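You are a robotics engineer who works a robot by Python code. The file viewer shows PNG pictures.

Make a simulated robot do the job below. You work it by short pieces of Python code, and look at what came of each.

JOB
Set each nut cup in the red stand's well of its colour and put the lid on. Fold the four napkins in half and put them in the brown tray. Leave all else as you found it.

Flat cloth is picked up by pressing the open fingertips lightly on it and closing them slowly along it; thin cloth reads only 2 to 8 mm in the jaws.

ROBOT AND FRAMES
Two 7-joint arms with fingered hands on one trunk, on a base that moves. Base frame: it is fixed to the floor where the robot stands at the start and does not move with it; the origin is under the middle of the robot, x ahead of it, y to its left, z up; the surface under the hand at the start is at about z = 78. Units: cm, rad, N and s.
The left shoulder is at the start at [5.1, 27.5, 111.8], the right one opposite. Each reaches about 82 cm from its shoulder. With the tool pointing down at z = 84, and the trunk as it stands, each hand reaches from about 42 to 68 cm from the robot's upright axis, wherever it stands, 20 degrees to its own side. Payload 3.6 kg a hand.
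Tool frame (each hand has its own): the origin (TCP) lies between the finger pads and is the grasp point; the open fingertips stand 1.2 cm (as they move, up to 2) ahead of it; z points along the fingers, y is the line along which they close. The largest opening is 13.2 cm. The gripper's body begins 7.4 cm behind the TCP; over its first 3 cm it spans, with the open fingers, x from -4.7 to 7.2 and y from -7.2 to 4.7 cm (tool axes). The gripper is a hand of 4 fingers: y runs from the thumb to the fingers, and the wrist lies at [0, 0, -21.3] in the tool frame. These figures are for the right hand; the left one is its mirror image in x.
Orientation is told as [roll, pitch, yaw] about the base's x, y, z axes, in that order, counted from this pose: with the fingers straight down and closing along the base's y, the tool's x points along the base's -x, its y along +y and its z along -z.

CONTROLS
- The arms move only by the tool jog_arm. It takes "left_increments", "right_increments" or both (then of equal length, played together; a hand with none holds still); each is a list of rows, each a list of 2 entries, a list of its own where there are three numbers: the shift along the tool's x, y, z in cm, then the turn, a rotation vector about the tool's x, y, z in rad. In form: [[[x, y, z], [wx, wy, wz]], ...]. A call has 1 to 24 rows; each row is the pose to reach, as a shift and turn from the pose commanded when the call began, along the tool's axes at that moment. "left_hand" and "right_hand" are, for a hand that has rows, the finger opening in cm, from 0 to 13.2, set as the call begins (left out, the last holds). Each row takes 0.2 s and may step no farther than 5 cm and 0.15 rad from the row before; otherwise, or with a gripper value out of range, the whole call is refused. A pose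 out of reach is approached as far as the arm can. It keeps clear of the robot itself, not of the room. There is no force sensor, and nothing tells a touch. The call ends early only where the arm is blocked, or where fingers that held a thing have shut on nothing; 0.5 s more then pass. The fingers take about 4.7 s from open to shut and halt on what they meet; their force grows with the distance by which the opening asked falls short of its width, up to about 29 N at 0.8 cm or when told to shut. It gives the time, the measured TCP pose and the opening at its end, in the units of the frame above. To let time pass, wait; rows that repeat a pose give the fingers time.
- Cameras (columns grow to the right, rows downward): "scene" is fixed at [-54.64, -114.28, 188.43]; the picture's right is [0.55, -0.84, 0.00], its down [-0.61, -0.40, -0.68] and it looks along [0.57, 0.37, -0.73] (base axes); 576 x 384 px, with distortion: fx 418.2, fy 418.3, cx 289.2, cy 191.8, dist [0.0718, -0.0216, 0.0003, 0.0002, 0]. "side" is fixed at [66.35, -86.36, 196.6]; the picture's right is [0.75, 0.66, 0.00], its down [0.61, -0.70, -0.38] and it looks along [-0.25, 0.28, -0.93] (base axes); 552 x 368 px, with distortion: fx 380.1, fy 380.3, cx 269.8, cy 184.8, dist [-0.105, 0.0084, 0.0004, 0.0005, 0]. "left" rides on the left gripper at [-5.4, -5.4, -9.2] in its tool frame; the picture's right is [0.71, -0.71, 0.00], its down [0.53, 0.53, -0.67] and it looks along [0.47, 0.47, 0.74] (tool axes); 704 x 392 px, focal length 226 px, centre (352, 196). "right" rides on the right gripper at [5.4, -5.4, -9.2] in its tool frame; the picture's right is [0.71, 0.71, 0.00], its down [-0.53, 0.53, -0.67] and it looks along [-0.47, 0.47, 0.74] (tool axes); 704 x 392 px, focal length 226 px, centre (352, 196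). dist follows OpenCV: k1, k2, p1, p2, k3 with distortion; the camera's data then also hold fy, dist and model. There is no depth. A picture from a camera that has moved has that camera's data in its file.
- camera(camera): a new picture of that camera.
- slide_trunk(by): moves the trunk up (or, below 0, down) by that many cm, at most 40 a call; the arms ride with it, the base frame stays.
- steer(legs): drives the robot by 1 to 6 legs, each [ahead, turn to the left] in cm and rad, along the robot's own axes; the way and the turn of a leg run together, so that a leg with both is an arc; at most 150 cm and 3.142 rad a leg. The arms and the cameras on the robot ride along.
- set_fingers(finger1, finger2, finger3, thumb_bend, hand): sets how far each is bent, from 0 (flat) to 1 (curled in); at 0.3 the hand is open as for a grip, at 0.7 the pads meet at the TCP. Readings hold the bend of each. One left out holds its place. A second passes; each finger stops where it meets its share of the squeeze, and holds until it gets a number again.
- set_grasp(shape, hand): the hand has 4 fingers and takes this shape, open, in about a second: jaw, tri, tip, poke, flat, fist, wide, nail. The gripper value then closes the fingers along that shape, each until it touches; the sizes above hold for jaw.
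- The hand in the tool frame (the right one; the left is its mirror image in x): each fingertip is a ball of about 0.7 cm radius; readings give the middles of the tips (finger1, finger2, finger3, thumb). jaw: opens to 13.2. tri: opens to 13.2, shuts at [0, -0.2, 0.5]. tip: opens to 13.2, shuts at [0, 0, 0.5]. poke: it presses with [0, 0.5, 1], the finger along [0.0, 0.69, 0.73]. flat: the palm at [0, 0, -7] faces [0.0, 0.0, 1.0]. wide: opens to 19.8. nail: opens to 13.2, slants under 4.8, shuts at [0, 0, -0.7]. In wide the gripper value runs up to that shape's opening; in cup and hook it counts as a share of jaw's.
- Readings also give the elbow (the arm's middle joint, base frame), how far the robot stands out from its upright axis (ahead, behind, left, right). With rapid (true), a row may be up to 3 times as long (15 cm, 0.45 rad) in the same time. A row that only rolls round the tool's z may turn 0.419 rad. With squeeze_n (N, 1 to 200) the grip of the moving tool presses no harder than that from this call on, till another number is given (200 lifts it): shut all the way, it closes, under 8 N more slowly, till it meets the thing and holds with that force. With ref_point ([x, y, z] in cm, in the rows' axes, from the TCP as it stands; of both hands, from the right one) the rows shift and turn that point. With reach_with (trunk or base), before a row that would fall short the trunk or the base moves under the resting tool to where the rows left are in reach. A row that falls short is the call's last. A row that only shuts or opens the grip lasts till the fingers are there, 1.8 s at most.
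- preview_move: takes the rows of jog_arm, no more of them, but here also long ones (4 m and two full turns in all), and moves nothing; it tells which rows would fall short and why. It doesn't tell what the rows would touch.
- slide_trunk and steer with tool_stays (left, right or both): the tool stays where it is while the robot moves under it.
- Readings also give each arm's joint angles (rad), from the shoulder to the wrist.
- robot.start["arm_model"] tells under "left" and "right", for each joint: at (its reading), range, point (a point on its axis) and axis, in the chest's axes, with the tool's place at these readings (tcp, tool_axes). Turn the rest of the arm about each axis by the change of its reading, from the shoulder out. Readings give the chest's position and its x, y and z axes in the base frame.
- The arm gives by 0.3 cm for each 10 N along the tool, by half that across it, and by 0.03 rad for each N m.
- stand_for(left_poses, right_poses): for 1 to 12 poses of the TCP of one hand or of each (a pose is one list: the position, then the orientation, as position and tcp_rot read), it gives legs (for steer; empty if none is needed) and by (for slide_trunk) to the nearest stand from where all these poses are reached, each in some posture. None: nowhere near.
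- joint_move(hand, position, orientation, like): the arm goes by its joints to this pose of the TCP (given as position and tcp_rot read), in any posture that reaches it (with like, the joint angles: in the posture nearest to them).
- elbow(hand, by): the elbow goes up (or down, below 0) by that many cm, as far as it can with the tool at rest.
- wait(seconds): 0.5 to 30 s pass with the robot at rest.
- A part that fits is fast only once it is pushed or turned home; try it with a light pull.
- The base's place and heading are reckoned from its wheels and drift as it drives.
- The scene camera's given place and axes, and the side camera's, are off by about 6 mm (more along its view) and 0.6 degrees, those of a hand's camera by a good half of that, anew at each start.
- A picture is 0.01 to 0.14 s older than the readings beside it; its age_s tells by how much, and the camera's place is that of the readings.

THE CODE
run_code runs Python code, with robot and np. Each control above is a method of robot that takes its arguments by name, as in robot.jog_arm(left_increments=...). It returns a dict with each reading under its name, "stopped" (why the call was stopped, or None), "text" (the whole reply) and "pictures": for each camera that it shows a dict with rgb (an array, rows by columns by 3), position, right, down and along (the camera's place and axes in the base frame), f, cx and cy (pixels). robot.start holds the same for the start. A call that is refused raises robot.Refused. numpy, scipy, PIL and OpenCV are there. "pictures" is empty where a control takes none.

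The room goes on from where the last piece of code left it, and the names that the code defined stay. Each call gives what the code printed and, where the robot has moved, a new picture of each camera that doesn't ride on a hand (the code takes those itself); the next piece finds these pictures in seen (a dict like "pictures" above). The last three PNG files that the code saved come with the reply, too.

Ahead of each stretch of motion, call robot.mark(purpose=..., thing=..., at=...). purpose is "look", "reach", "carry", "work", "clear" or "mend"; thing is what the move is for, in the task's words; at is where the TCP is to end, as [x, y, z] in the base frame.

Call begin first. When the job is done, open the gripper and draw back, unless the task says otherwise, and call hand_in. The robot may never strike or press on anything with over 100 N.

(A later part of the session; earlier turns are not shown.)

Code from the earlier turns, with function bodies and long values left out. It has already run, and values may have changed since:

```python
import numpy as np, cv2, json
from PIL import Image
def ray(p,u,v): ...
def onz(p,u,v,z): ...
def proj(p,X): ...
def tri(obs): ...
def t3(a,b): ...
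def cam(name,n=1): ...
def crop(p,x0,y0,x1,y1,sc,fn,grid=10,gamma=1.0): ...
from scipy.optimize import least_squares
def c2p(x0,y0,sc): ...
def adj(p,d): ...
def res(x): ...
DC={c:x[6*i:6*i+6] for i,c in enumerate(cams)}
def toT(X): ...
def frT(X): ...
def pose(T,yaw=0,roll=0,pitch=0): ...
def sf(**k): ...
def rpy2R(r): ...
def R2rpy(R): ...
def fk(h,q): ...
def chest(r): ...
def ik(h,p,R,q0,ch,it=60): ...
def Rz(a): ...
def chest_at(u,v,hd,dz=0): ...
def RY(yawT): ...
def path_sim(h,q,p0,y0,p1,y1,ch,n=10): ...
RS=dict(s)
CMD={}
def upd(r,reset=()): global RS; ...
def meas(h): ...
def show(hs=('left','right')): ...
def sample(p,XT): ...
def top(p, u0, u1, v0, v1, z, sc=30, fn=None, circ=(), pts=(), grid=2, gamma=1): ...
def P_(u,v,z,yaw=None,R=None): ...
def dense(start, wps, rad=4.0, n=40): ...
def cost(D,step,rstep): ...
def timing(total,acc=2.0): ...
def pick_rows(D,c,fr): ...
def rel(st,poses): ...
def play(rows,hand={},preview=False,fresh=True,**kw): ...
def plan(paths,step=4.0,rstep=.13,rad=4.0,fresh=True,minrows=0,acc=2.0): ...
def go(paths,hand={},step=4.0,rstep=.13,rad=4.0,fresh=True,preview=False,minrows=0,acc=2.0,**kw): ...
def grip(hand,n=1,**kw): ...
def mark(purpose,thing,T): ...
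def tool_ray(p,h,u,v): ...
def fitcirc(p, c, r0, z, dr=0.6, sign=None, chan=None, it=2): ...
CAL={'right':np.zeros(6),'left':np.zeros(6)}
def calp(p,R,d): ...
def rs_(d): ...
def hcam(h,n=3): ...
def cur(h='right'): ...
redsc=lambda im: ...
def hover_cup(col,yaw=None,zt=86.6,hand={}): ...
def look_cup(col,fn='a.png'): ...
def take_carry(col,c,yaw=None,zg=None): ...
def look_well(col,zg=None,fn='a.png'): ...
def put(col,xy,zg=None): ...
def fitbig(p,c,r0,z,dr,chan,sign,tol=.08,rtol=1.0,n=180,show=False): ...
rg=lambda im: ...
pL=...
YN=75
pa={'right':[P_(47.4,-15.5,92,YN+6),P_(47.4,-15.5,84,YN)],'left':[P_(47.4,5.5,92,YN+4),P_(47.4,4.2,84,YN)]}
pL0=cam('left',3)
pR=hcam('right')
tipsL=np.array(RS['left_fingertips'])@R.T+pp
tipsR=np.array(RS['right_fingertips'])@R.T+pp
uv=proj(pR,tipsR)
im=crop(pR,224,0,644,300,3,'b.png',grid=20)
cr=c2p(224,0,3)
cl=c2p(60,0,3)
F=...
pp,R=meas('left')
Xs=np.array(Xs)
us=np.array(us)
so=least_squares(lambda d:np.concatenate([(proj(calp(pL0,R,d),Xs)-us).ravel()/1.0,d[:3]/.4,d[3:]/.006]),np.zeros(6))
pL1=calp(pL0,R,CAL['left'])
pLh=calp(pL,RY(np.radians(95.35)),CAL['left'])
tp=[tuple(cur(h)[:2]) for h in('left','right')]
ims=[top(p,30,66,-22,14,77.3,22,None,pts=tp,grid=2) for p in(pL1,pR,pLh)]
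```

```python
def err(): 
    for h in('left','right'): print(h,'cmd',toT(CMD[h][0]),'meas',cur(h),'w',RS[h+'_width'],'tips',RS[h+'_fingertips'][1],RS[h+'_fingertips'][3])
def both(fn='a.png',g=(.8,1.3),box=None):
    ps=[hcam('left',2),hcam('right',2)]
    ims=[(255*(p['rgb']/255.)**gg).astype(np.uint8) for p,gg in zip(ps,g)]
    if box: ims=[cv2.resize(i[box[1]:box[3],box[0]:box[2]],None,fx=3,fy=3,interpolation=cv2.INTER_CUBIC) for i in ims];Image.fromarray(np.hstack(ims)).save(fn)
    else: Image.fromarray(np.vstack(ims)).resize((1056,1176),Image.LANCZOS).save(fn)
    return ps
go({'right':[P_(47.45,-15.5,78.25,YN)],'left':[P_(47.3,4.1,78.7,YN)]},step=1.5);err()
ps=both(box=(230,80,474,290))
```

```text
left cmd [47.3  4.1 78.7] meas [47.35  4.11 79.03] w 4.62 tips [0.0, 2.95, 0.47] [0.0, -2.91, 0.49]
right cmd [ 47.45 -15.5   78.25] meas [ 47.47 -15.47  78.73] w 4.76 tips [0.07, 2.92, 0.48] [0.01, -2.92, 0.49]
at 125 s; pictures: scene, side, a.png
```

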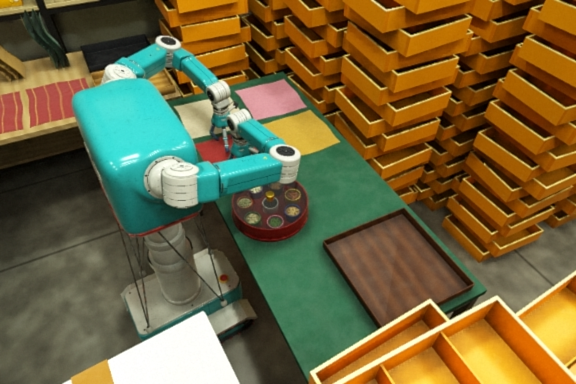

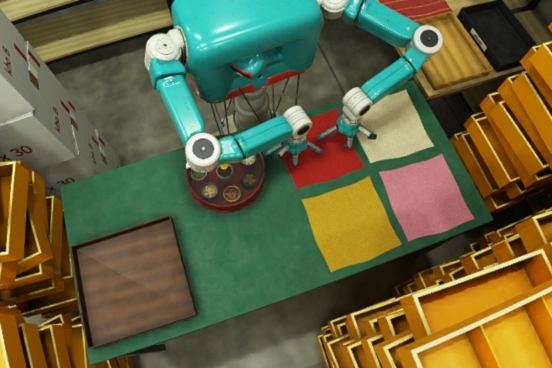

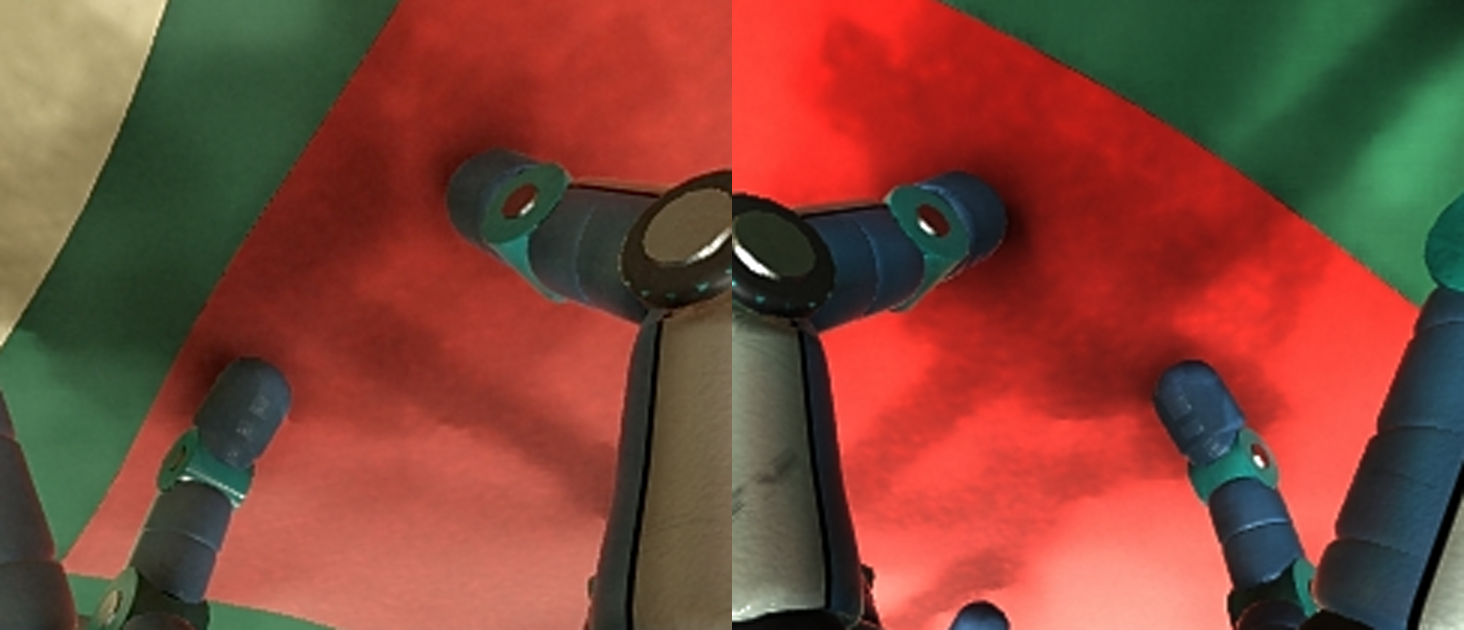

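```python
mark('work','red napkin',[47.4,-15.5,78.7])
rows={'right':[P_(47.45,-15.5,78.53,YN)]*10,'left':[P_(47.3,4.1,78.83,YN)]*10}
r=play(rows,hand={'left':0,'right':0},fresh=False,squeeze_n=25);err();print(RS['clock'],RS['left_bend'],RS['right_bend'])
ps=both()
```

```text
STOPPED: stopped in row 6 (right hand): the held thing left the tool; the commanded pose is now the measured one
clock: 126.9
left_position: [43.04, -20.09, 78.85]
left_tcp_rot: [0.0, 0.002, 0.782]
left_width: 1.39
left_shape: tip
left_bend: [0.19, 0.73, 0.19, 0.76]
left_fingertips: [[-8.2, 0.0, 0.2], [0.0, 0.75, -0.2], [8.26, 0.06, 0.1], [0.01, -0.12, -0.13]]
left_joint angles: [1.169, 1.016, -1.326, 2.145, -1.831, 1.405, 1.04]
left_elbow: [47.5, 7.99, 105.79]
right_position: [33.39, -37.11, 78.85]
right_tcp_rot: [-0.005, -0.002, 0.787]
right_width: 0.34
right_shape: tip
right_bend: [0.06, 0.68, 0.05, 0.69]
right_fingertips: [[9.52, -0.01, -0.76], [-0.01, 0.91, 0.6], [-9.54, 0.04, -0.84], [0.04, -1.07, 0.6]]
right_joint angles: [1.381, 0.326, -1.388, 1.747, -1.822, 1.485, 2.028]
right_elbow: [21.3, -63.21, 103.5]
left joints allow a turn about the tool's z of: [4.014, -2.094]
right joints allow a turn about the tool's z of: [1.222, -5.061]
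trunk travel left (down, up): [-37.0, 30.5]
robot x, y, heading: [0.97, -23.07, -0.451]
stands out: [46.0, 26.0, 55.0, 36.0]
chest position: [2.1, -23.63, 109.34]
chest axes: [[0.9008, -0.431, -0.052], [0.4316, 0.9021, 0.0001], [0.0469, -0.0225, 0.9986]]
stopped in row 6 (right hand): the held thing left the tool; the commanded pose is now the measured one
left cmd [47.32  4.1  78.85] meas [47.32  4.1  78.85] w 1.39 tips [0.0, 0.75, -0.2] [0.01, -0.12, -0.13]
right cmd [ 47.46 -15.46  78.85] meas [ 47.46 -15.46  78.85] w 0.34 tips [-0.01, 0.91, 0.6] [0.04, -1.07, 0.6]
126.9 [0.19, 0.73, 0.19, 0.76] [0.06, 0.68, 0.05, 0.69]
at 127 s; pictures: scene, side, a.png
```

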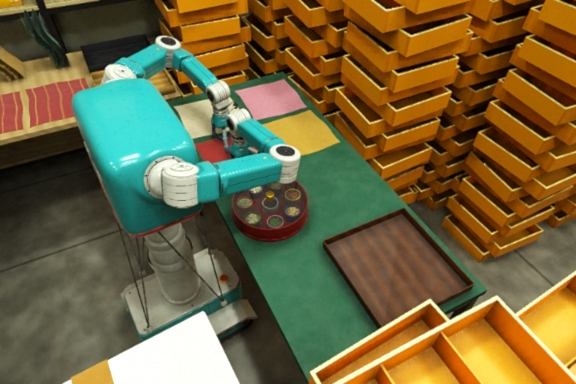

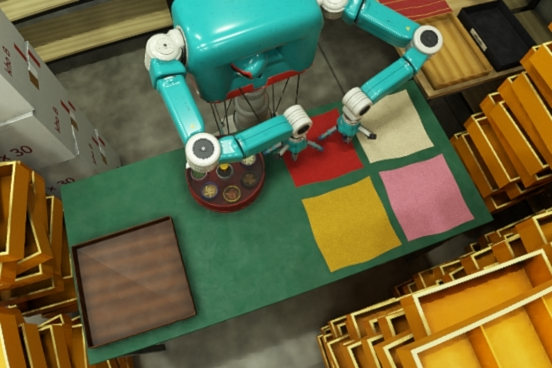

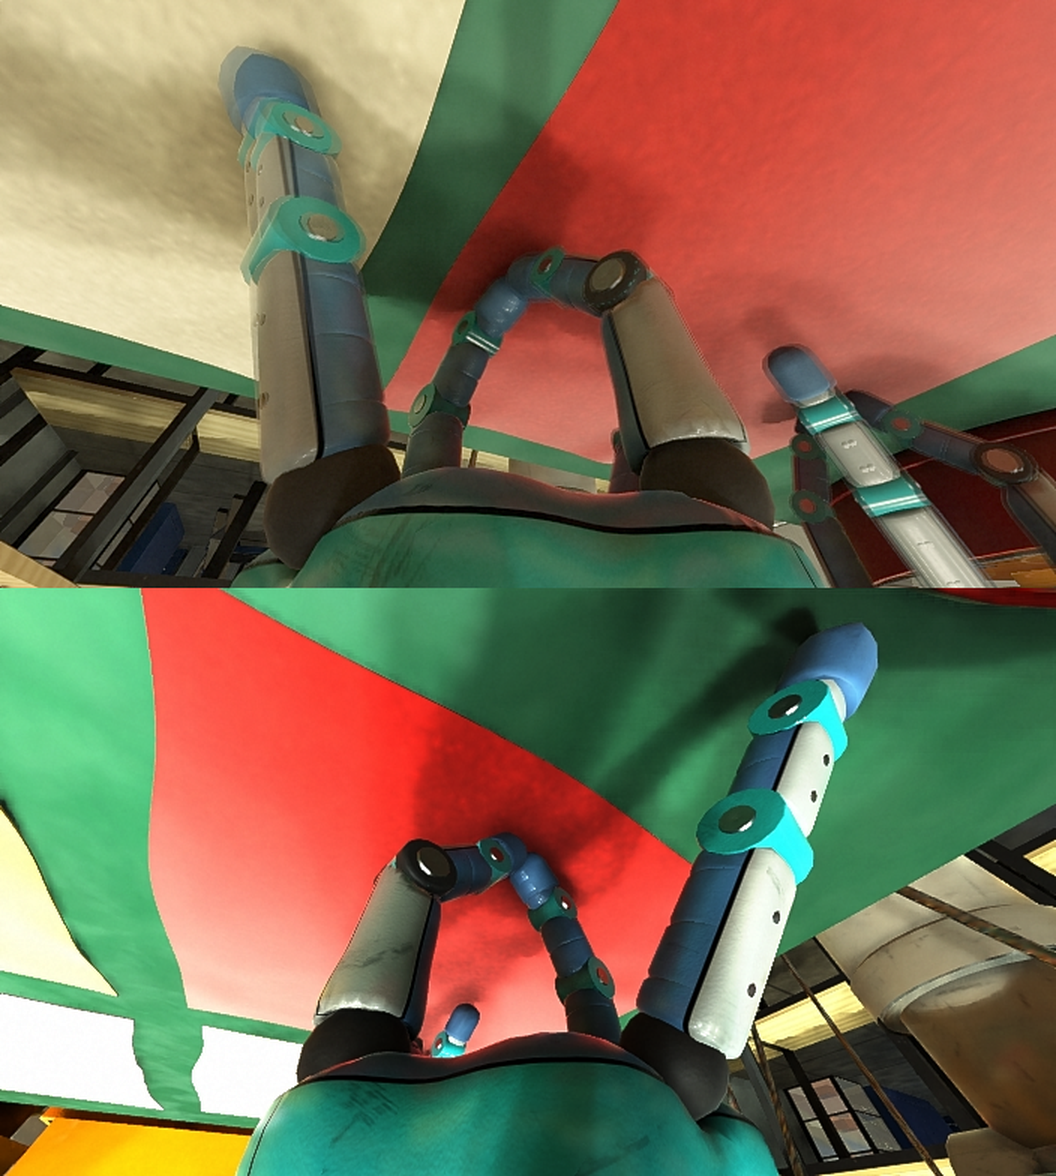

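```python
r=robot.camera(camera='left');print({k:v for k,v in r.items() if k!='pictures'})
ps=[hcam('left',1),hcam('right',1)]
ims=[cv2.resize((255*(p['rgb']/255.)**g).astype(np.uint8)[90:290,230:474],None,fx=3,fy=3,interpolation=cv2.INTER_CUBIC) for p,g in zip(ps,(.8,1.))];Image.fromarray(np.hstack(ims)).save('a.png')
ims=[top(p,30,66,-22,14,z,22,None,pts=tp,grid=2) for p,z in zip(ps,(77.7,77.3))]
Image.fromarray(np.hstack(ims)).save('b.png')
```

```text
{'stopped': None, 'text': 'taken', 'taken': ''}
at 127 s; pictures: a.png, b.png
```

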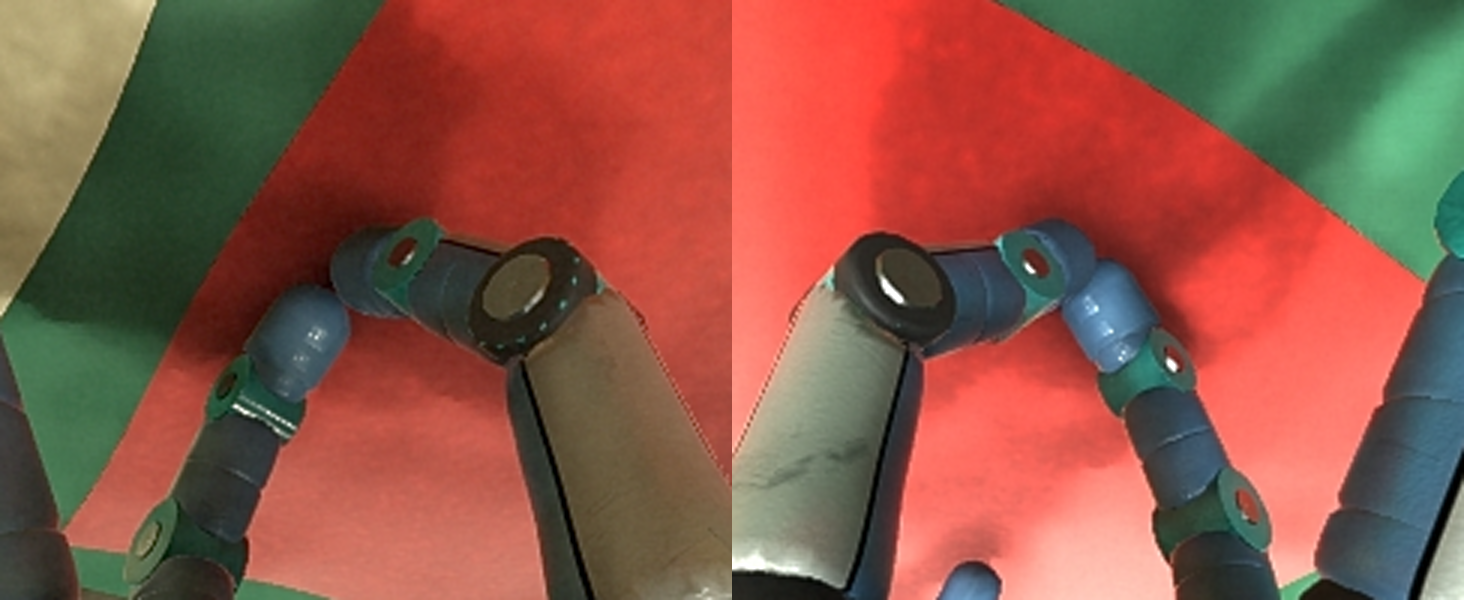

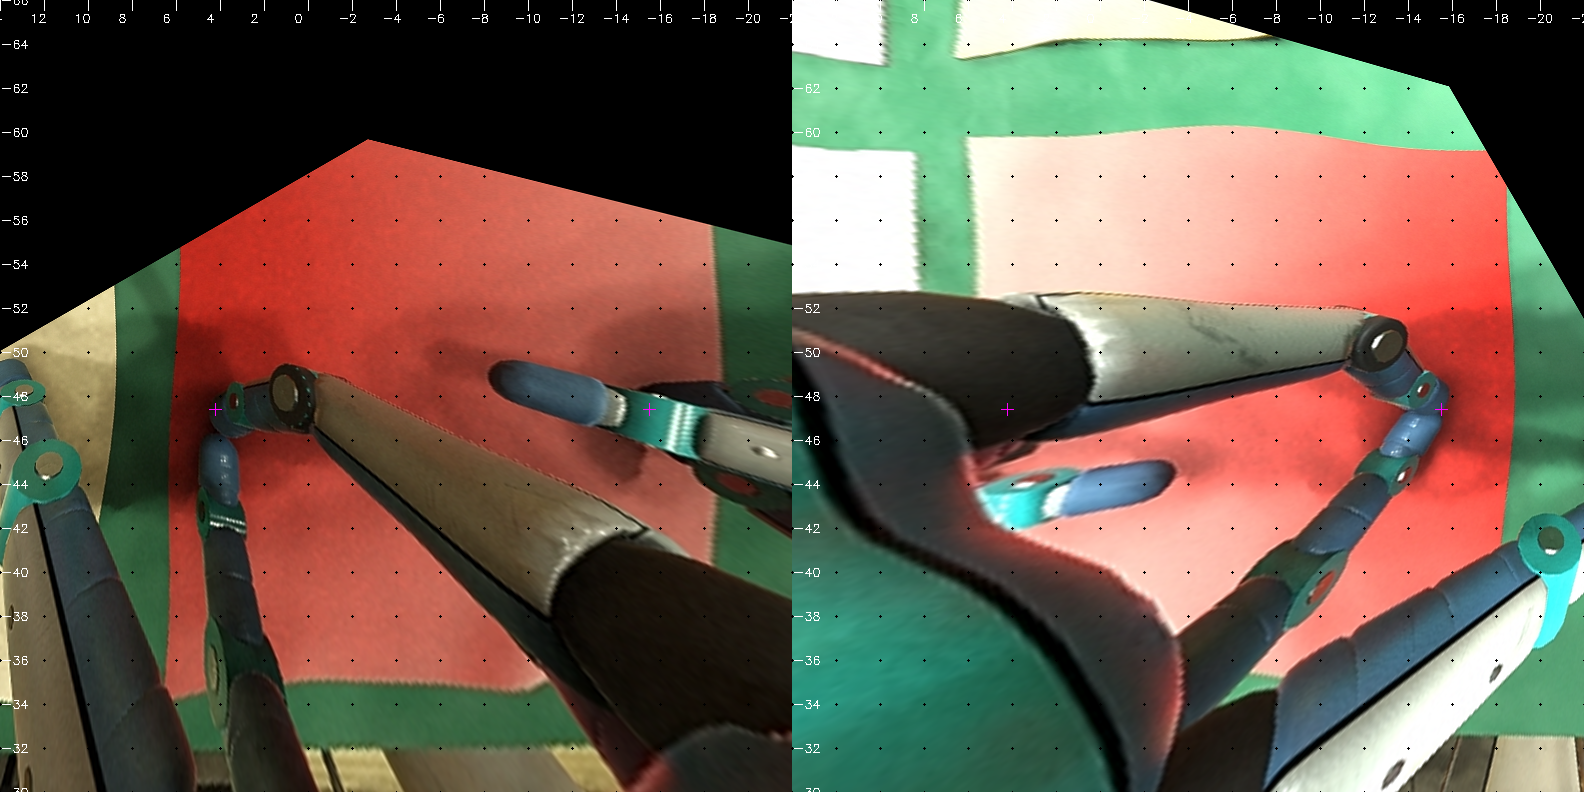

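```python
mark('mend','red napkin',[47.2,-15.5,78.7])
rows={'right':[P_(47.2,-15.5,z,YN) for z in[79.6]+[80]*9+[79.7,79.3,78.9,78.65,78.65]],'left':[P_(47.3,4.0,z+.3,YN) for z in[79.6]+[80]*9+[79.7,79.3,78.9,78.65,78.65]]}
r=play(rows,hand={'left':7.5,'right':7.5},fresh=False,squeeze_n=6);err();print(RS['clock'],RS['left_bend'],RS['right_bend'])
ps=both()
ims=[top(p,30,66,-22,14,z,22,None,pts=tp,grid=2) for p,z in zip(ps,(77.7,77.3))]
Image.fromarray(np.hstack(ims)).save('b.png')
```

```text
left cmd [47.3   4.   78.95] meas [47.33  4.   79.09] w 7.48 tips [-0.04, 4.48, 0.44] [0.04, -4.38, 0.5]
right cmd [ 47.2  -15.5   78.65] meas [ 47.13 -15.52  78.68] w 7.48 tips [-0.01, 4.36, 0.45] [0.02, -4.38, 0.52]
130.6 [0.05, 0.47, 0.05, 0.47] [0.05, 0.47, 0.05, 0.47]
at 131 s; pictures: scene, side, a.png, b.png
```

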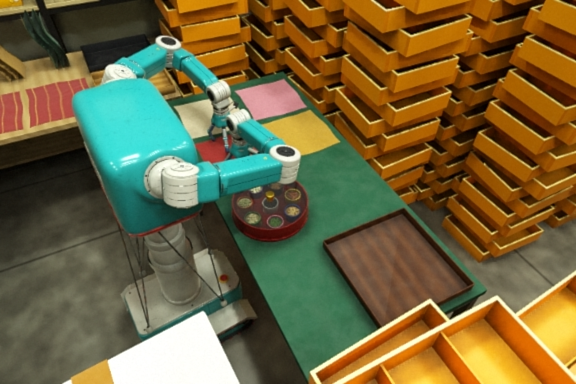

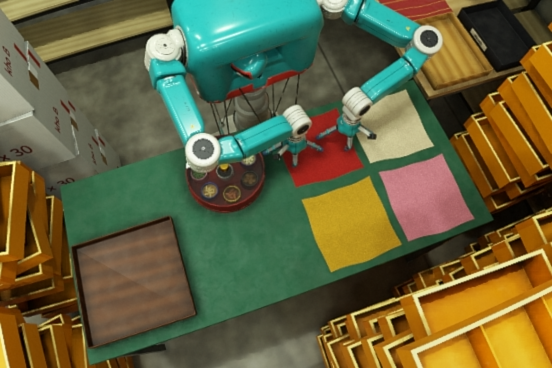

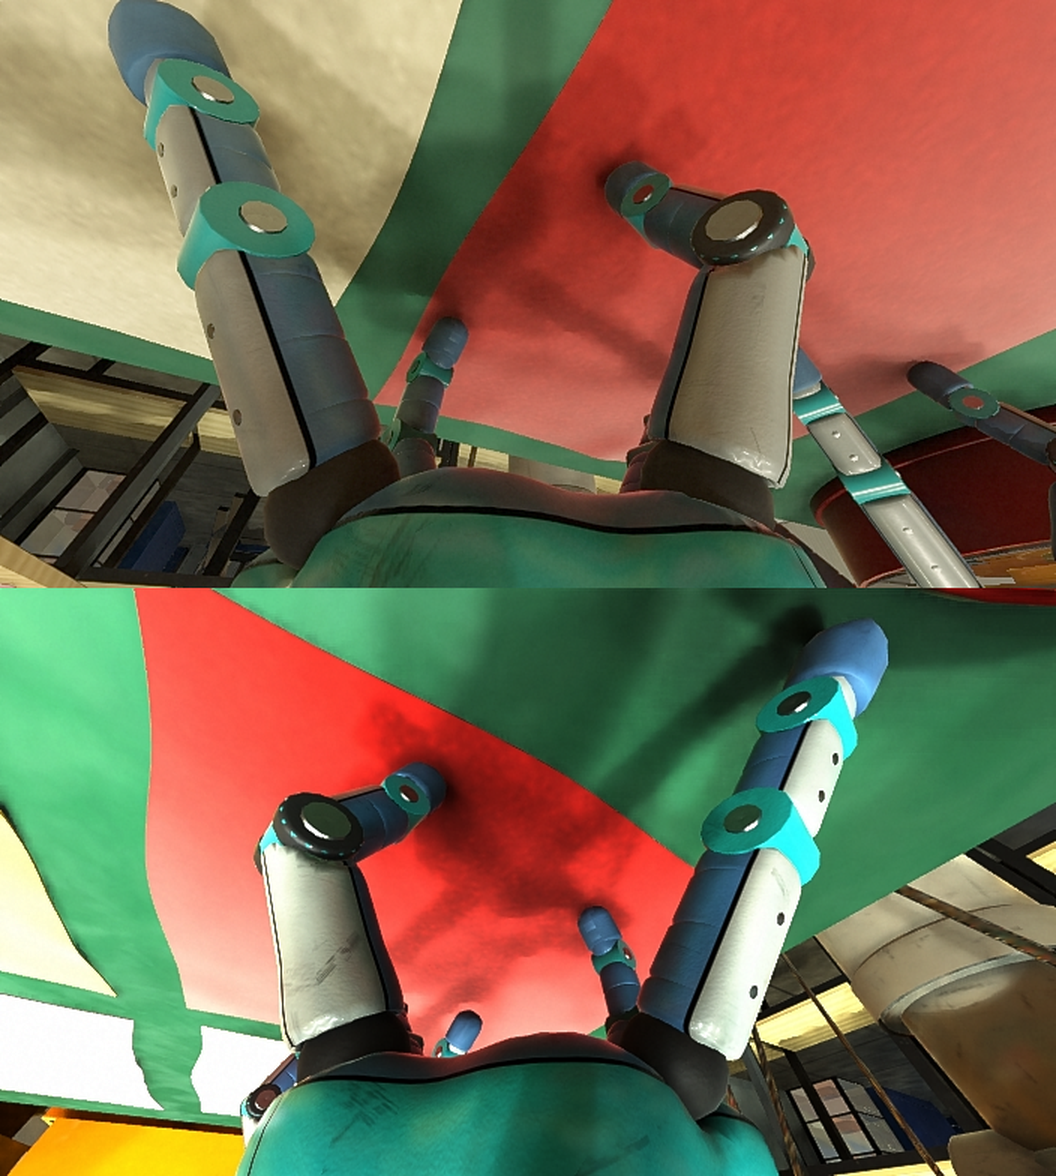

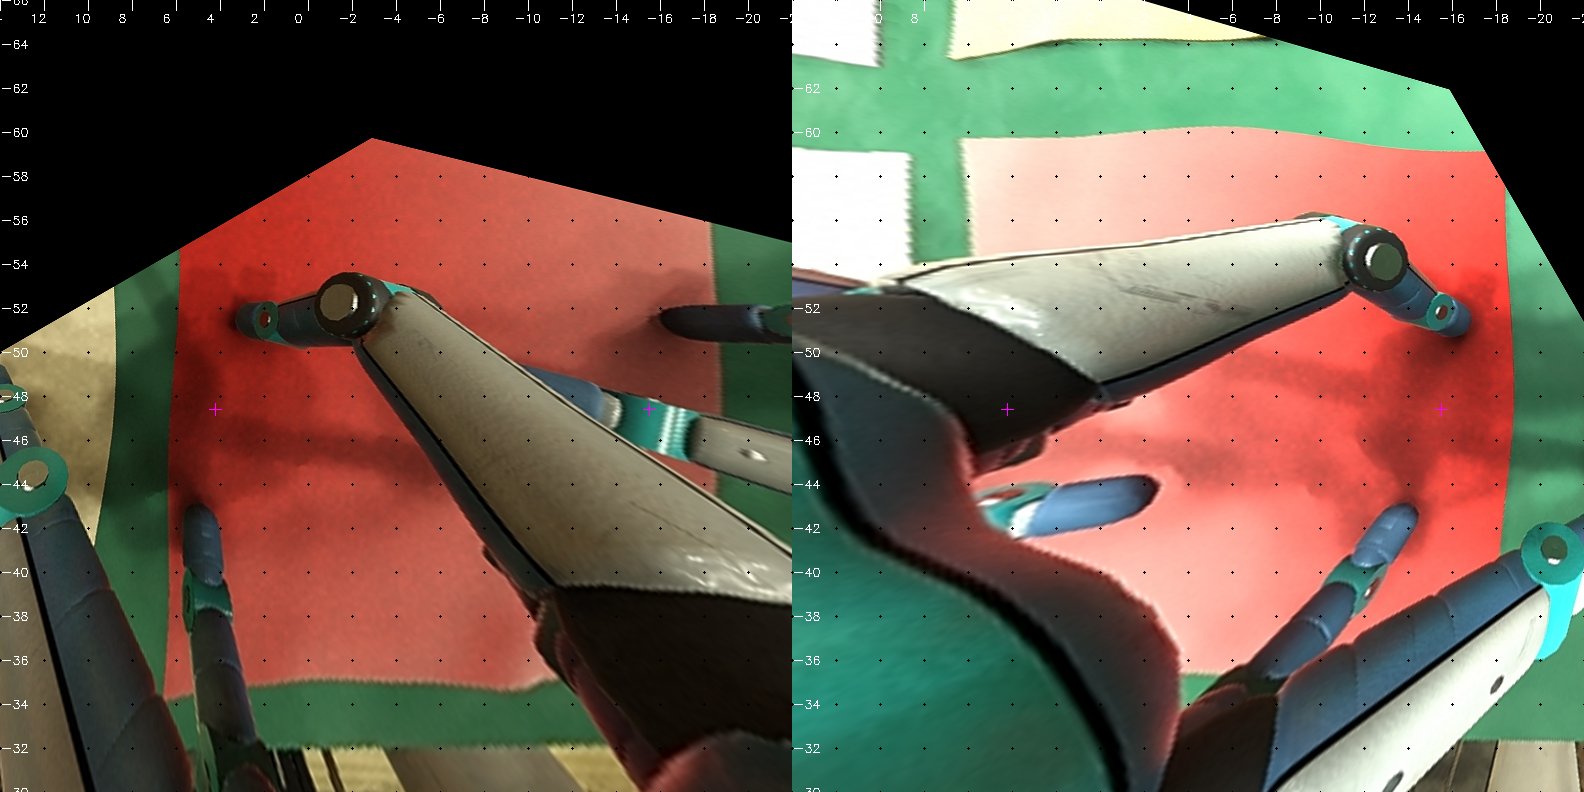

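```python
mark('work','red napkin',[47.2,-15.5,78.7])
def strip(frames,fn,box=(200,70,504,290),sc=1.25):
    rows_=[np.hstack([cv2.resize(f[k]['rgb'][box[1]:box[3],box[0]:box[2]],None,fx=sc,fy=sc,interpolation=cv2.INTER_CUBIC) for f in frames]) for k in(0,1)]
    Image.fromarray(np.vstack(rows_)).save(fn)
fr=[]
for i in range(4):
    rows={'right':[P_(47.2,-15.5,78.52,YN)]*2,'left':[P_(47.3,4.0,78.92,YN)]*2}
    r=play(rows,hand={'left':0,'right':0} if i==0 else {},fresh=False,squeeze_n=4)
    print(RS['clock'],RS['left_width'],RS['right_width'],cur('left')[2],cur('right')[2],RS['left_fingertips'][1::2],RS['right_fingertips'][1::2])
    fr.append([cam('left'),cam('right')])
    if r['stopped']:break
strip(fr,'b.png');ps=both()
```

```text
131.5 6.39 7.45 79.08 78.7 [[-0.05, 4.28, 0.44], [0.04, -3.47, 0.44]] [[-0.01, 4.36, 0.45], [0.02, -4.38, 0.52]]
132.4 5.2 7.34 79.05 78.71 [[0.09, 4.39, 0.5], [-0.09, -2.15, 0.45]] [[-0.07, 4.31, 0.47], [0.02, -4.38, 0.52]]
133.3 4.08 7.34 79.07 78.71 [[0.09, 4.39, 0.5], [-0.01, -1.09, 0.61]] [[-0.07, 4.31, 0.47], [0.02, -4.38, 0.52]]
134.2 2.96 7.0 79.02 78.74 [[-0.01, 3.76, 0.51], [0.01, -0.28, 0.48]] [[-0.01, 4.14, 0.48], [0.02, -4.26, 0.49]]
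at 134 s; pictures: scene, side, b.png, a.png
```

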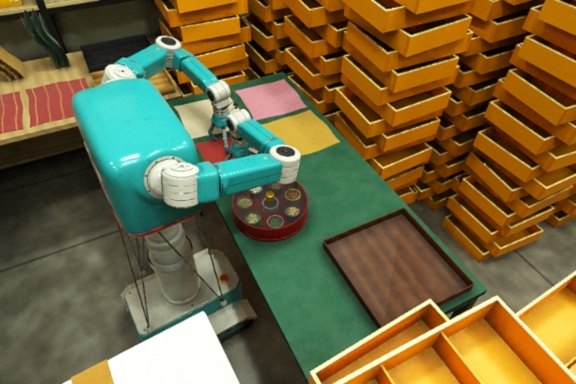

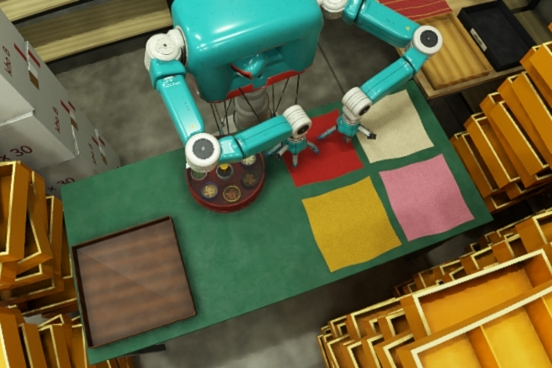

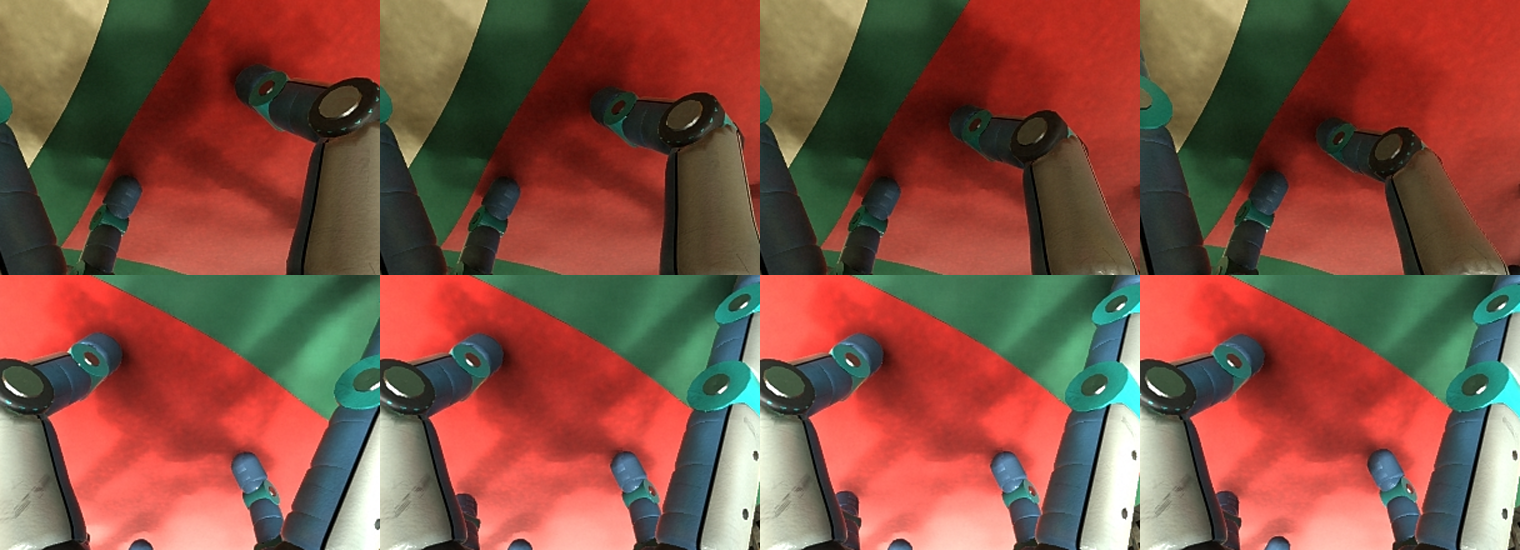

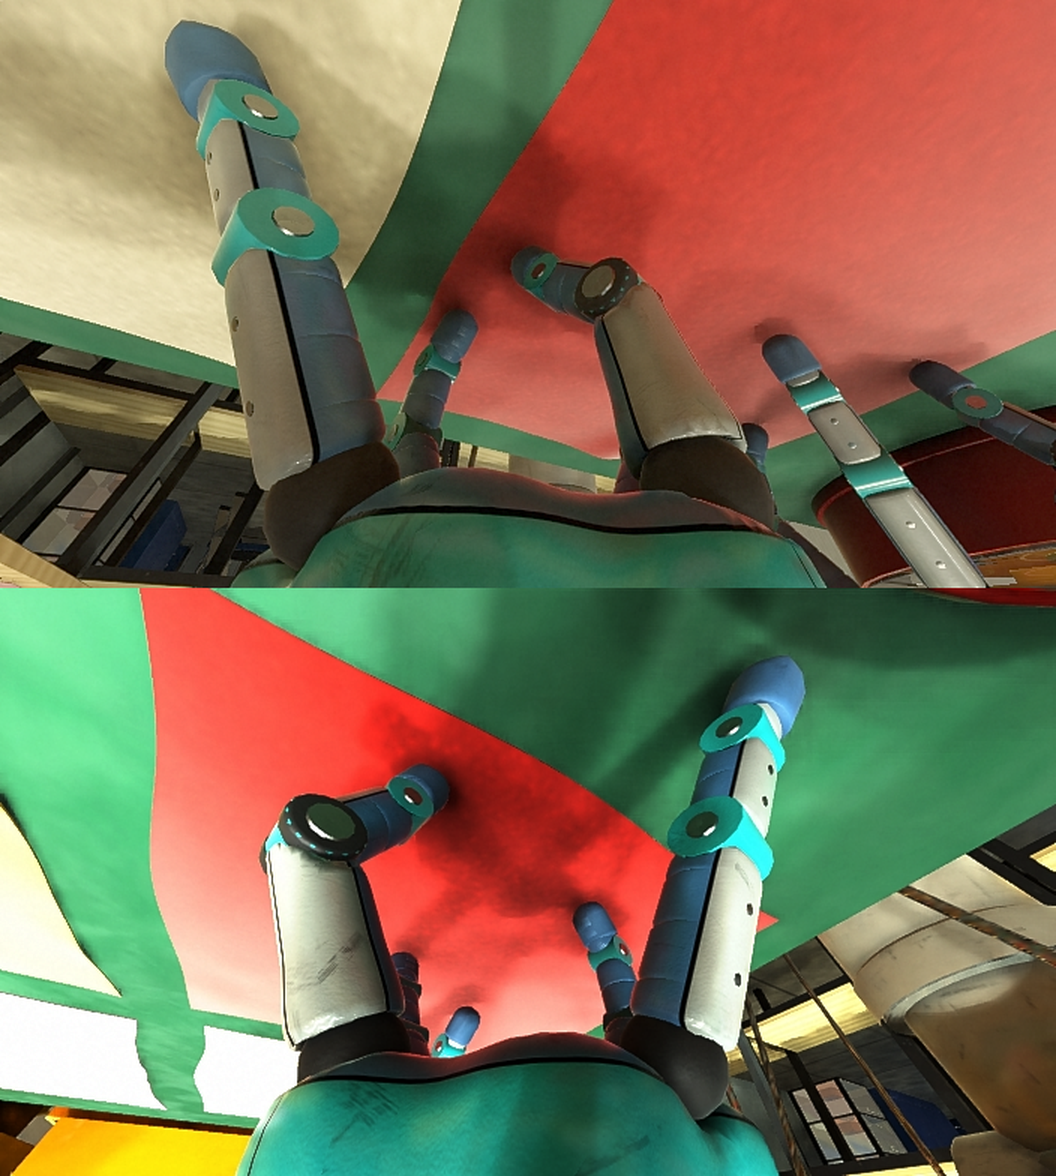

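```python
mark('mend','red napkin',[47.2,-15.5,78.7])
fr=[]
for i,w in enumerate([6.4,5.6,4.8,4.0]):
    rows={'right':[P_(47.2,-15.5,78.52,YN)]*2,'left':[P_(47.3,4.0,79.6,YN)]*2}
    r=play(rows,hand={'left':7.5,'right':w} if i==0 else {'right':w},fresh=False,squeeze_n=25)
    print(RS['clock'],RS['left_width'],RS['right_width'],cur('left')[2],cur('right')[2],RS['right_fingertips'])
    fr.append([cam('left'),cam('right')])
    if r['stopped']:break
strip(fr,'b.png',box=(100,0,604,290),sc=.8);ps=both()
```

```text
STOPPED: stopped in row 2 (right hand): the held thing left the tool; the commanded pose is now the measured one
clock: 135.5
left_position: [42.9, -20.12, 79.68]
left_tcp_rot: [0.0, 0.002, 0.782]
left_width: 7.45
left_shape: tip
left_bend: [0.06, 0.48, 0.06, 0.47]
left_fingertips: [[-9.6, -0.03, -0.9], [0.07, 4.34, 0.59], [9.65, -0.01, -0.83], [0.01, -4.45, 0.51]]
left_joint angles: [1.178, 1.019, -1.311, 2.155, -1.813, 1.419, 1.044]
left_elbow: [47.51, 8.0, 106.09]
right_position: [32.88, -36.53, 78.7]
right_tcp_rot: [0.002, -0.004, 0.789]
right_width: 8.19
right_shape: tip
right_bend: [0.06, 0.5, 0.06, 0.49]
right_fingertips: [[9.58, 0.03, -0.89], [-0.04, 4.02, 0.48], [-9.62, -0.08, -0.84], [-0.05, -3.75, 0.42]]
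right_joint angles: [1.375, 0.318, -1.389, 1.754, -1.824, 1.484, 2.04]
right_elbow: [21.4, -63.01, 103.31]
left joints allow a turn about the tool's z of: [4.014, -2.094]
right joints allow a turn about the tool's z of: [1.222, -5.061]
trunk travel left (down, up): [-37.0, 30.5]
robot x, y, heading: [0.97, -23.07, -0.451]
stands out: [46.0, 25.0, 55.0, 35.0]
chest position: [2.02, -23.57, 109.33]
chest axes: [[0.9009, -0.431, -0.0511], [0.4316, 0.9021, -0.0002], [0.0462, -0.0219, 0.9987]]
stopped in row 2 (right hand): the held thing left the tool; the commanded pose is now the measured one
135.5 7.45 8.19 79.68 78.7 [[9.58, 0.03, -0.89], [-0.04, 4.02, 0.48], [-9.62, -0.08, -0.84], [-0.05, -3.75, 0.42]]
at 136 s; pictures: scene, side, b.png, a.png
```

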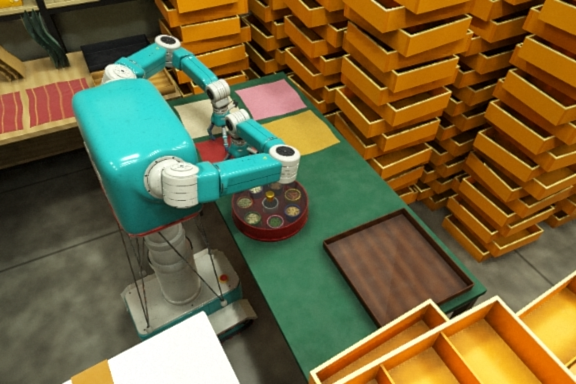

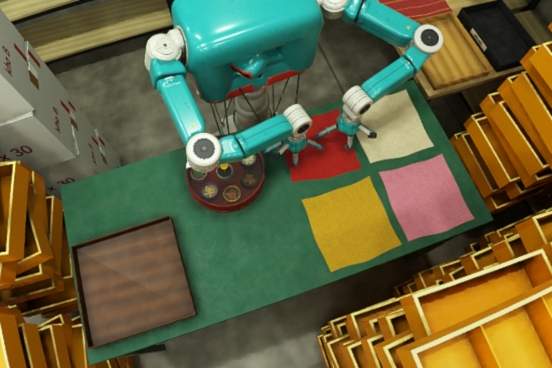

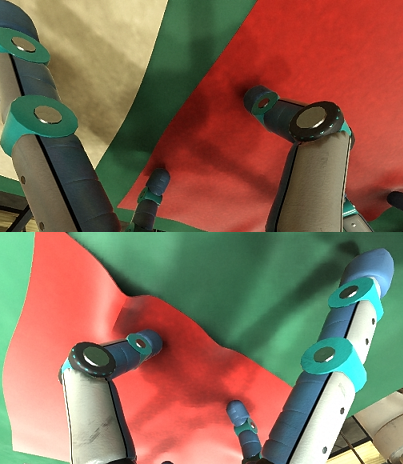

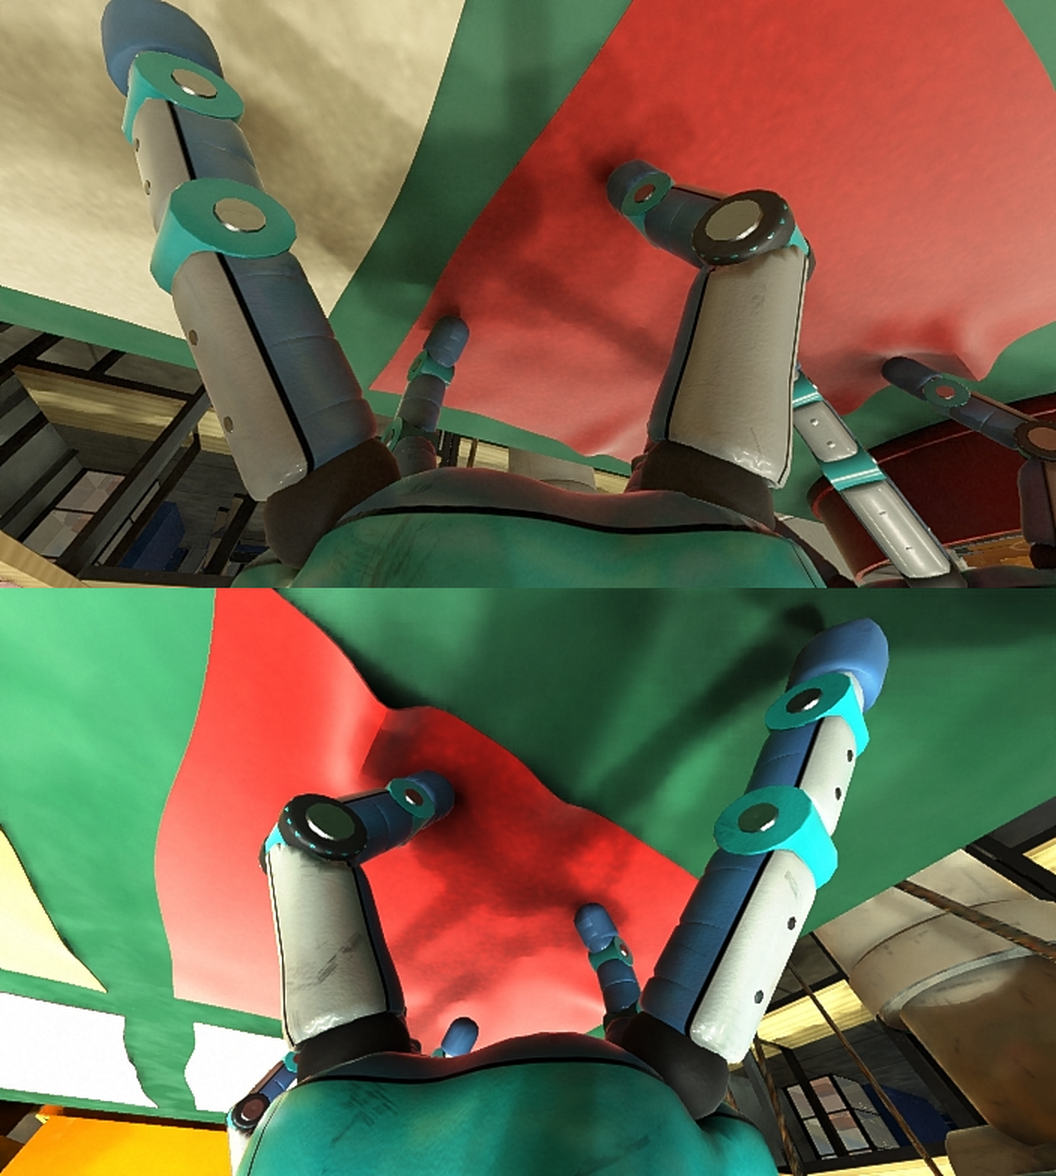

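```python
ps=[hcam('left',2),hcam('right',2)]
tp=[tuple(cur(h)[:2]) for h in('left','right')]
ims=[top(p,30,66,-22,14,z,22,None,pts=tp,grid=2) for p,z in zip(ps,(77.7,77.3))]
Image.fromarray(np.hstack(ims)).save('b.png')
def sidetop(u0,u1,v0,v1,fn='c.png',z=77.3,sc=16,which=('side','scene'),**k):
    ims=[top(adj(cam(n,4),DC[n]),u0,u1,v0,v1,z,sc,None,grid=4,**k) for n in which];Image.fromarray(np.hstack(ims)).save(fn)
sidetop(30,66,-22,14,sc=20);print(tp)
```

```text
[(np.float64(47.214321450754184), np.float64(4.004029213786248)), (np.float64(46.732977747698776), np.float64(-15.21723006440697))]
at 136 s; pictures: b.png, c.png
```

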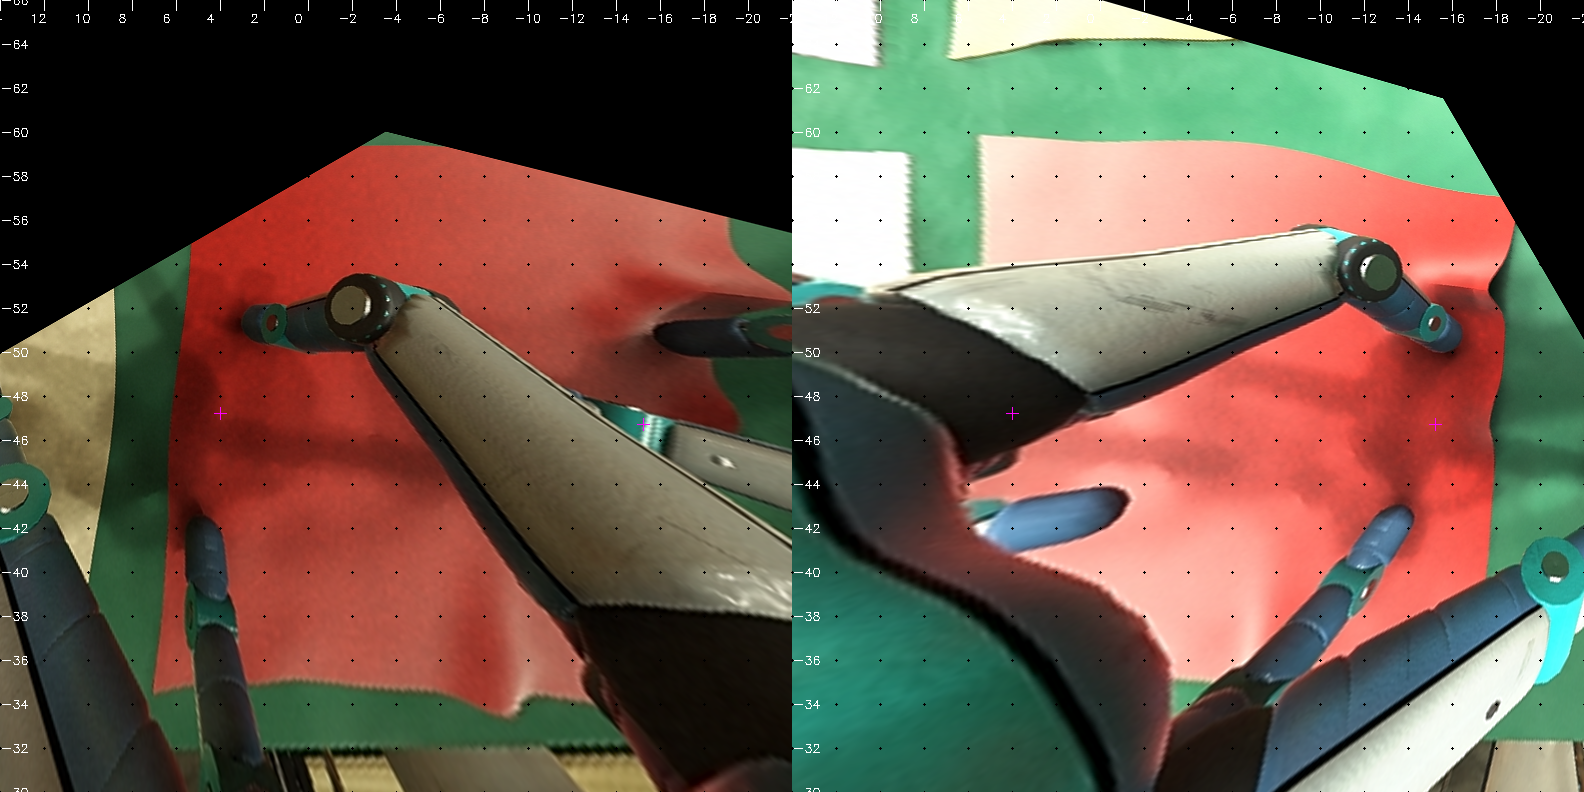

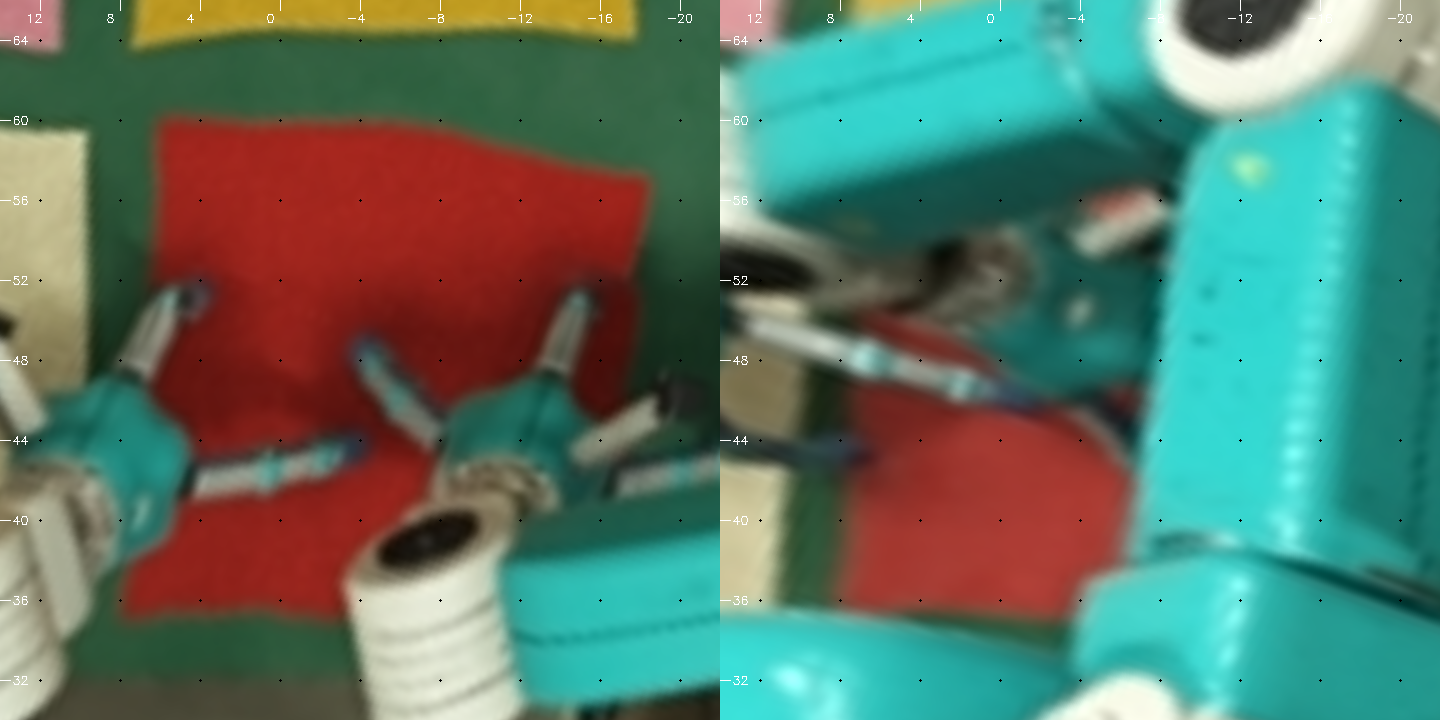

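```python
mark('work','red napkin',[46.7,-15.2,78.7])
play({'right':[P_(46.75,-15.2,78.55,YN),P_(46.75,-15.2,78.42,YN)],'left':[P_(47.3,4.0,79.1,YN),P_(47.3,4.0,78.72,YN)]},fresh=False);err()
fr=[]
for i,(wl,wr) in enumerate([(6.7,5.7),(5.9,5.0),(5.1,4.3),(4.3,3.6)]):
    r=grip({'left':wl,'right':wr},squeeze_n=25)
    print(RS['clock'],RS['left_width'],RS['right_width'],cur('left')[2],cur('right')[2],RS['left_fingertips'][1::2],RS['right_fingertips'][1::2])
    fr.append([cam('left'),cam('right')])
    if r['stopped']:break
strip(fr,'b.png',box=(200,30,504,290),sc=1.25);ps=both()
```

```text
left cmd [47.3   4.   78.72] meas [47.3   3.99 79.02] w 7.51 tips [-0.02, 4.42, 0.52] [0.01, -4.45, 0.51]
right cmd [ 46.75 -15.2   78.42] meas [ 46.92 -15.26  78.79] w 7.0 tips [0.08, 4.18, 0.6] [0.07, -4.11, 0.48]
STOPPED: stopped in row 1 (left hand): the held thing left the tool; the commanded pose is now the measured one
clock: 138.0
left_position: [43.04, -20.28, 78.96]
left_tcp_rot: [-0.002, 0.002, 0.784]
left_width: 6.66
left_shape: tip
left_bend: [0.05, 0.53, 0.05, 0.47]
left_fingertips: [[-9.6, -0.03, -0.9], [0.0, 3.63, 0.36], [9.65, -0.01, -0.83], [0.03, -4.21, 0.52]]
left_joint angles: [1.168, 1.011, -1.318, 2.145, -1.831, 1.41, 1.044]
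left_elbow: [47.5, 7.89, 105.7]
right_position: [33.13, -36.72, 78.79]
right_tcp_rot: [-0.009, -0.002, 0.786]
right_width: 6.02
right_shape: tip
right_bend: [0.06, 0.53, 0.06, 0.51]
right_fingertips: [[9.58, 0.03, -0.89], [0.04, 3.35, 0.56], [-9.62, -0.02, -1.01], [0.06, -3.91, 0.51]]
right_joint angles: [1.381, 0.318, -1.391, 1.754, -1.827, 1.489, 2.046]
right_elbow: [21.42, -62.99, 103.4]
left joints allow a turn about the tool's z of: [4.014, -2.094]
right joints allow a turn about the tool's z of: [1.222, -5.061]
trunk travel left (down, up): [-37.0, 30.5]
robot x, y, heading: [0.97, -23.07, -0.451]
stands out: [46.0, 25.0, 55.0, 35.0]
chest position: [2.12, -23.66, 109.31]
chest axes: [[0.9008, -0.431, -0.0524], [0.4316, 0.9021, 0.0003], [0.0472, -0.0229, 0.9986]]
stopped in row 1 (left hand): the held thing left the tool; the commanded pose is now the measured one
138.0 6.66 6.02 78.96 78.79 [[0.0, 3.63, 0.36], [0.03, -4.21, 0.52]] [[0.04, 3.35, 0.56], [0.06, -3.91, 0.51]]
at 138 s; pictures: scene, side, b.png, a.png
```

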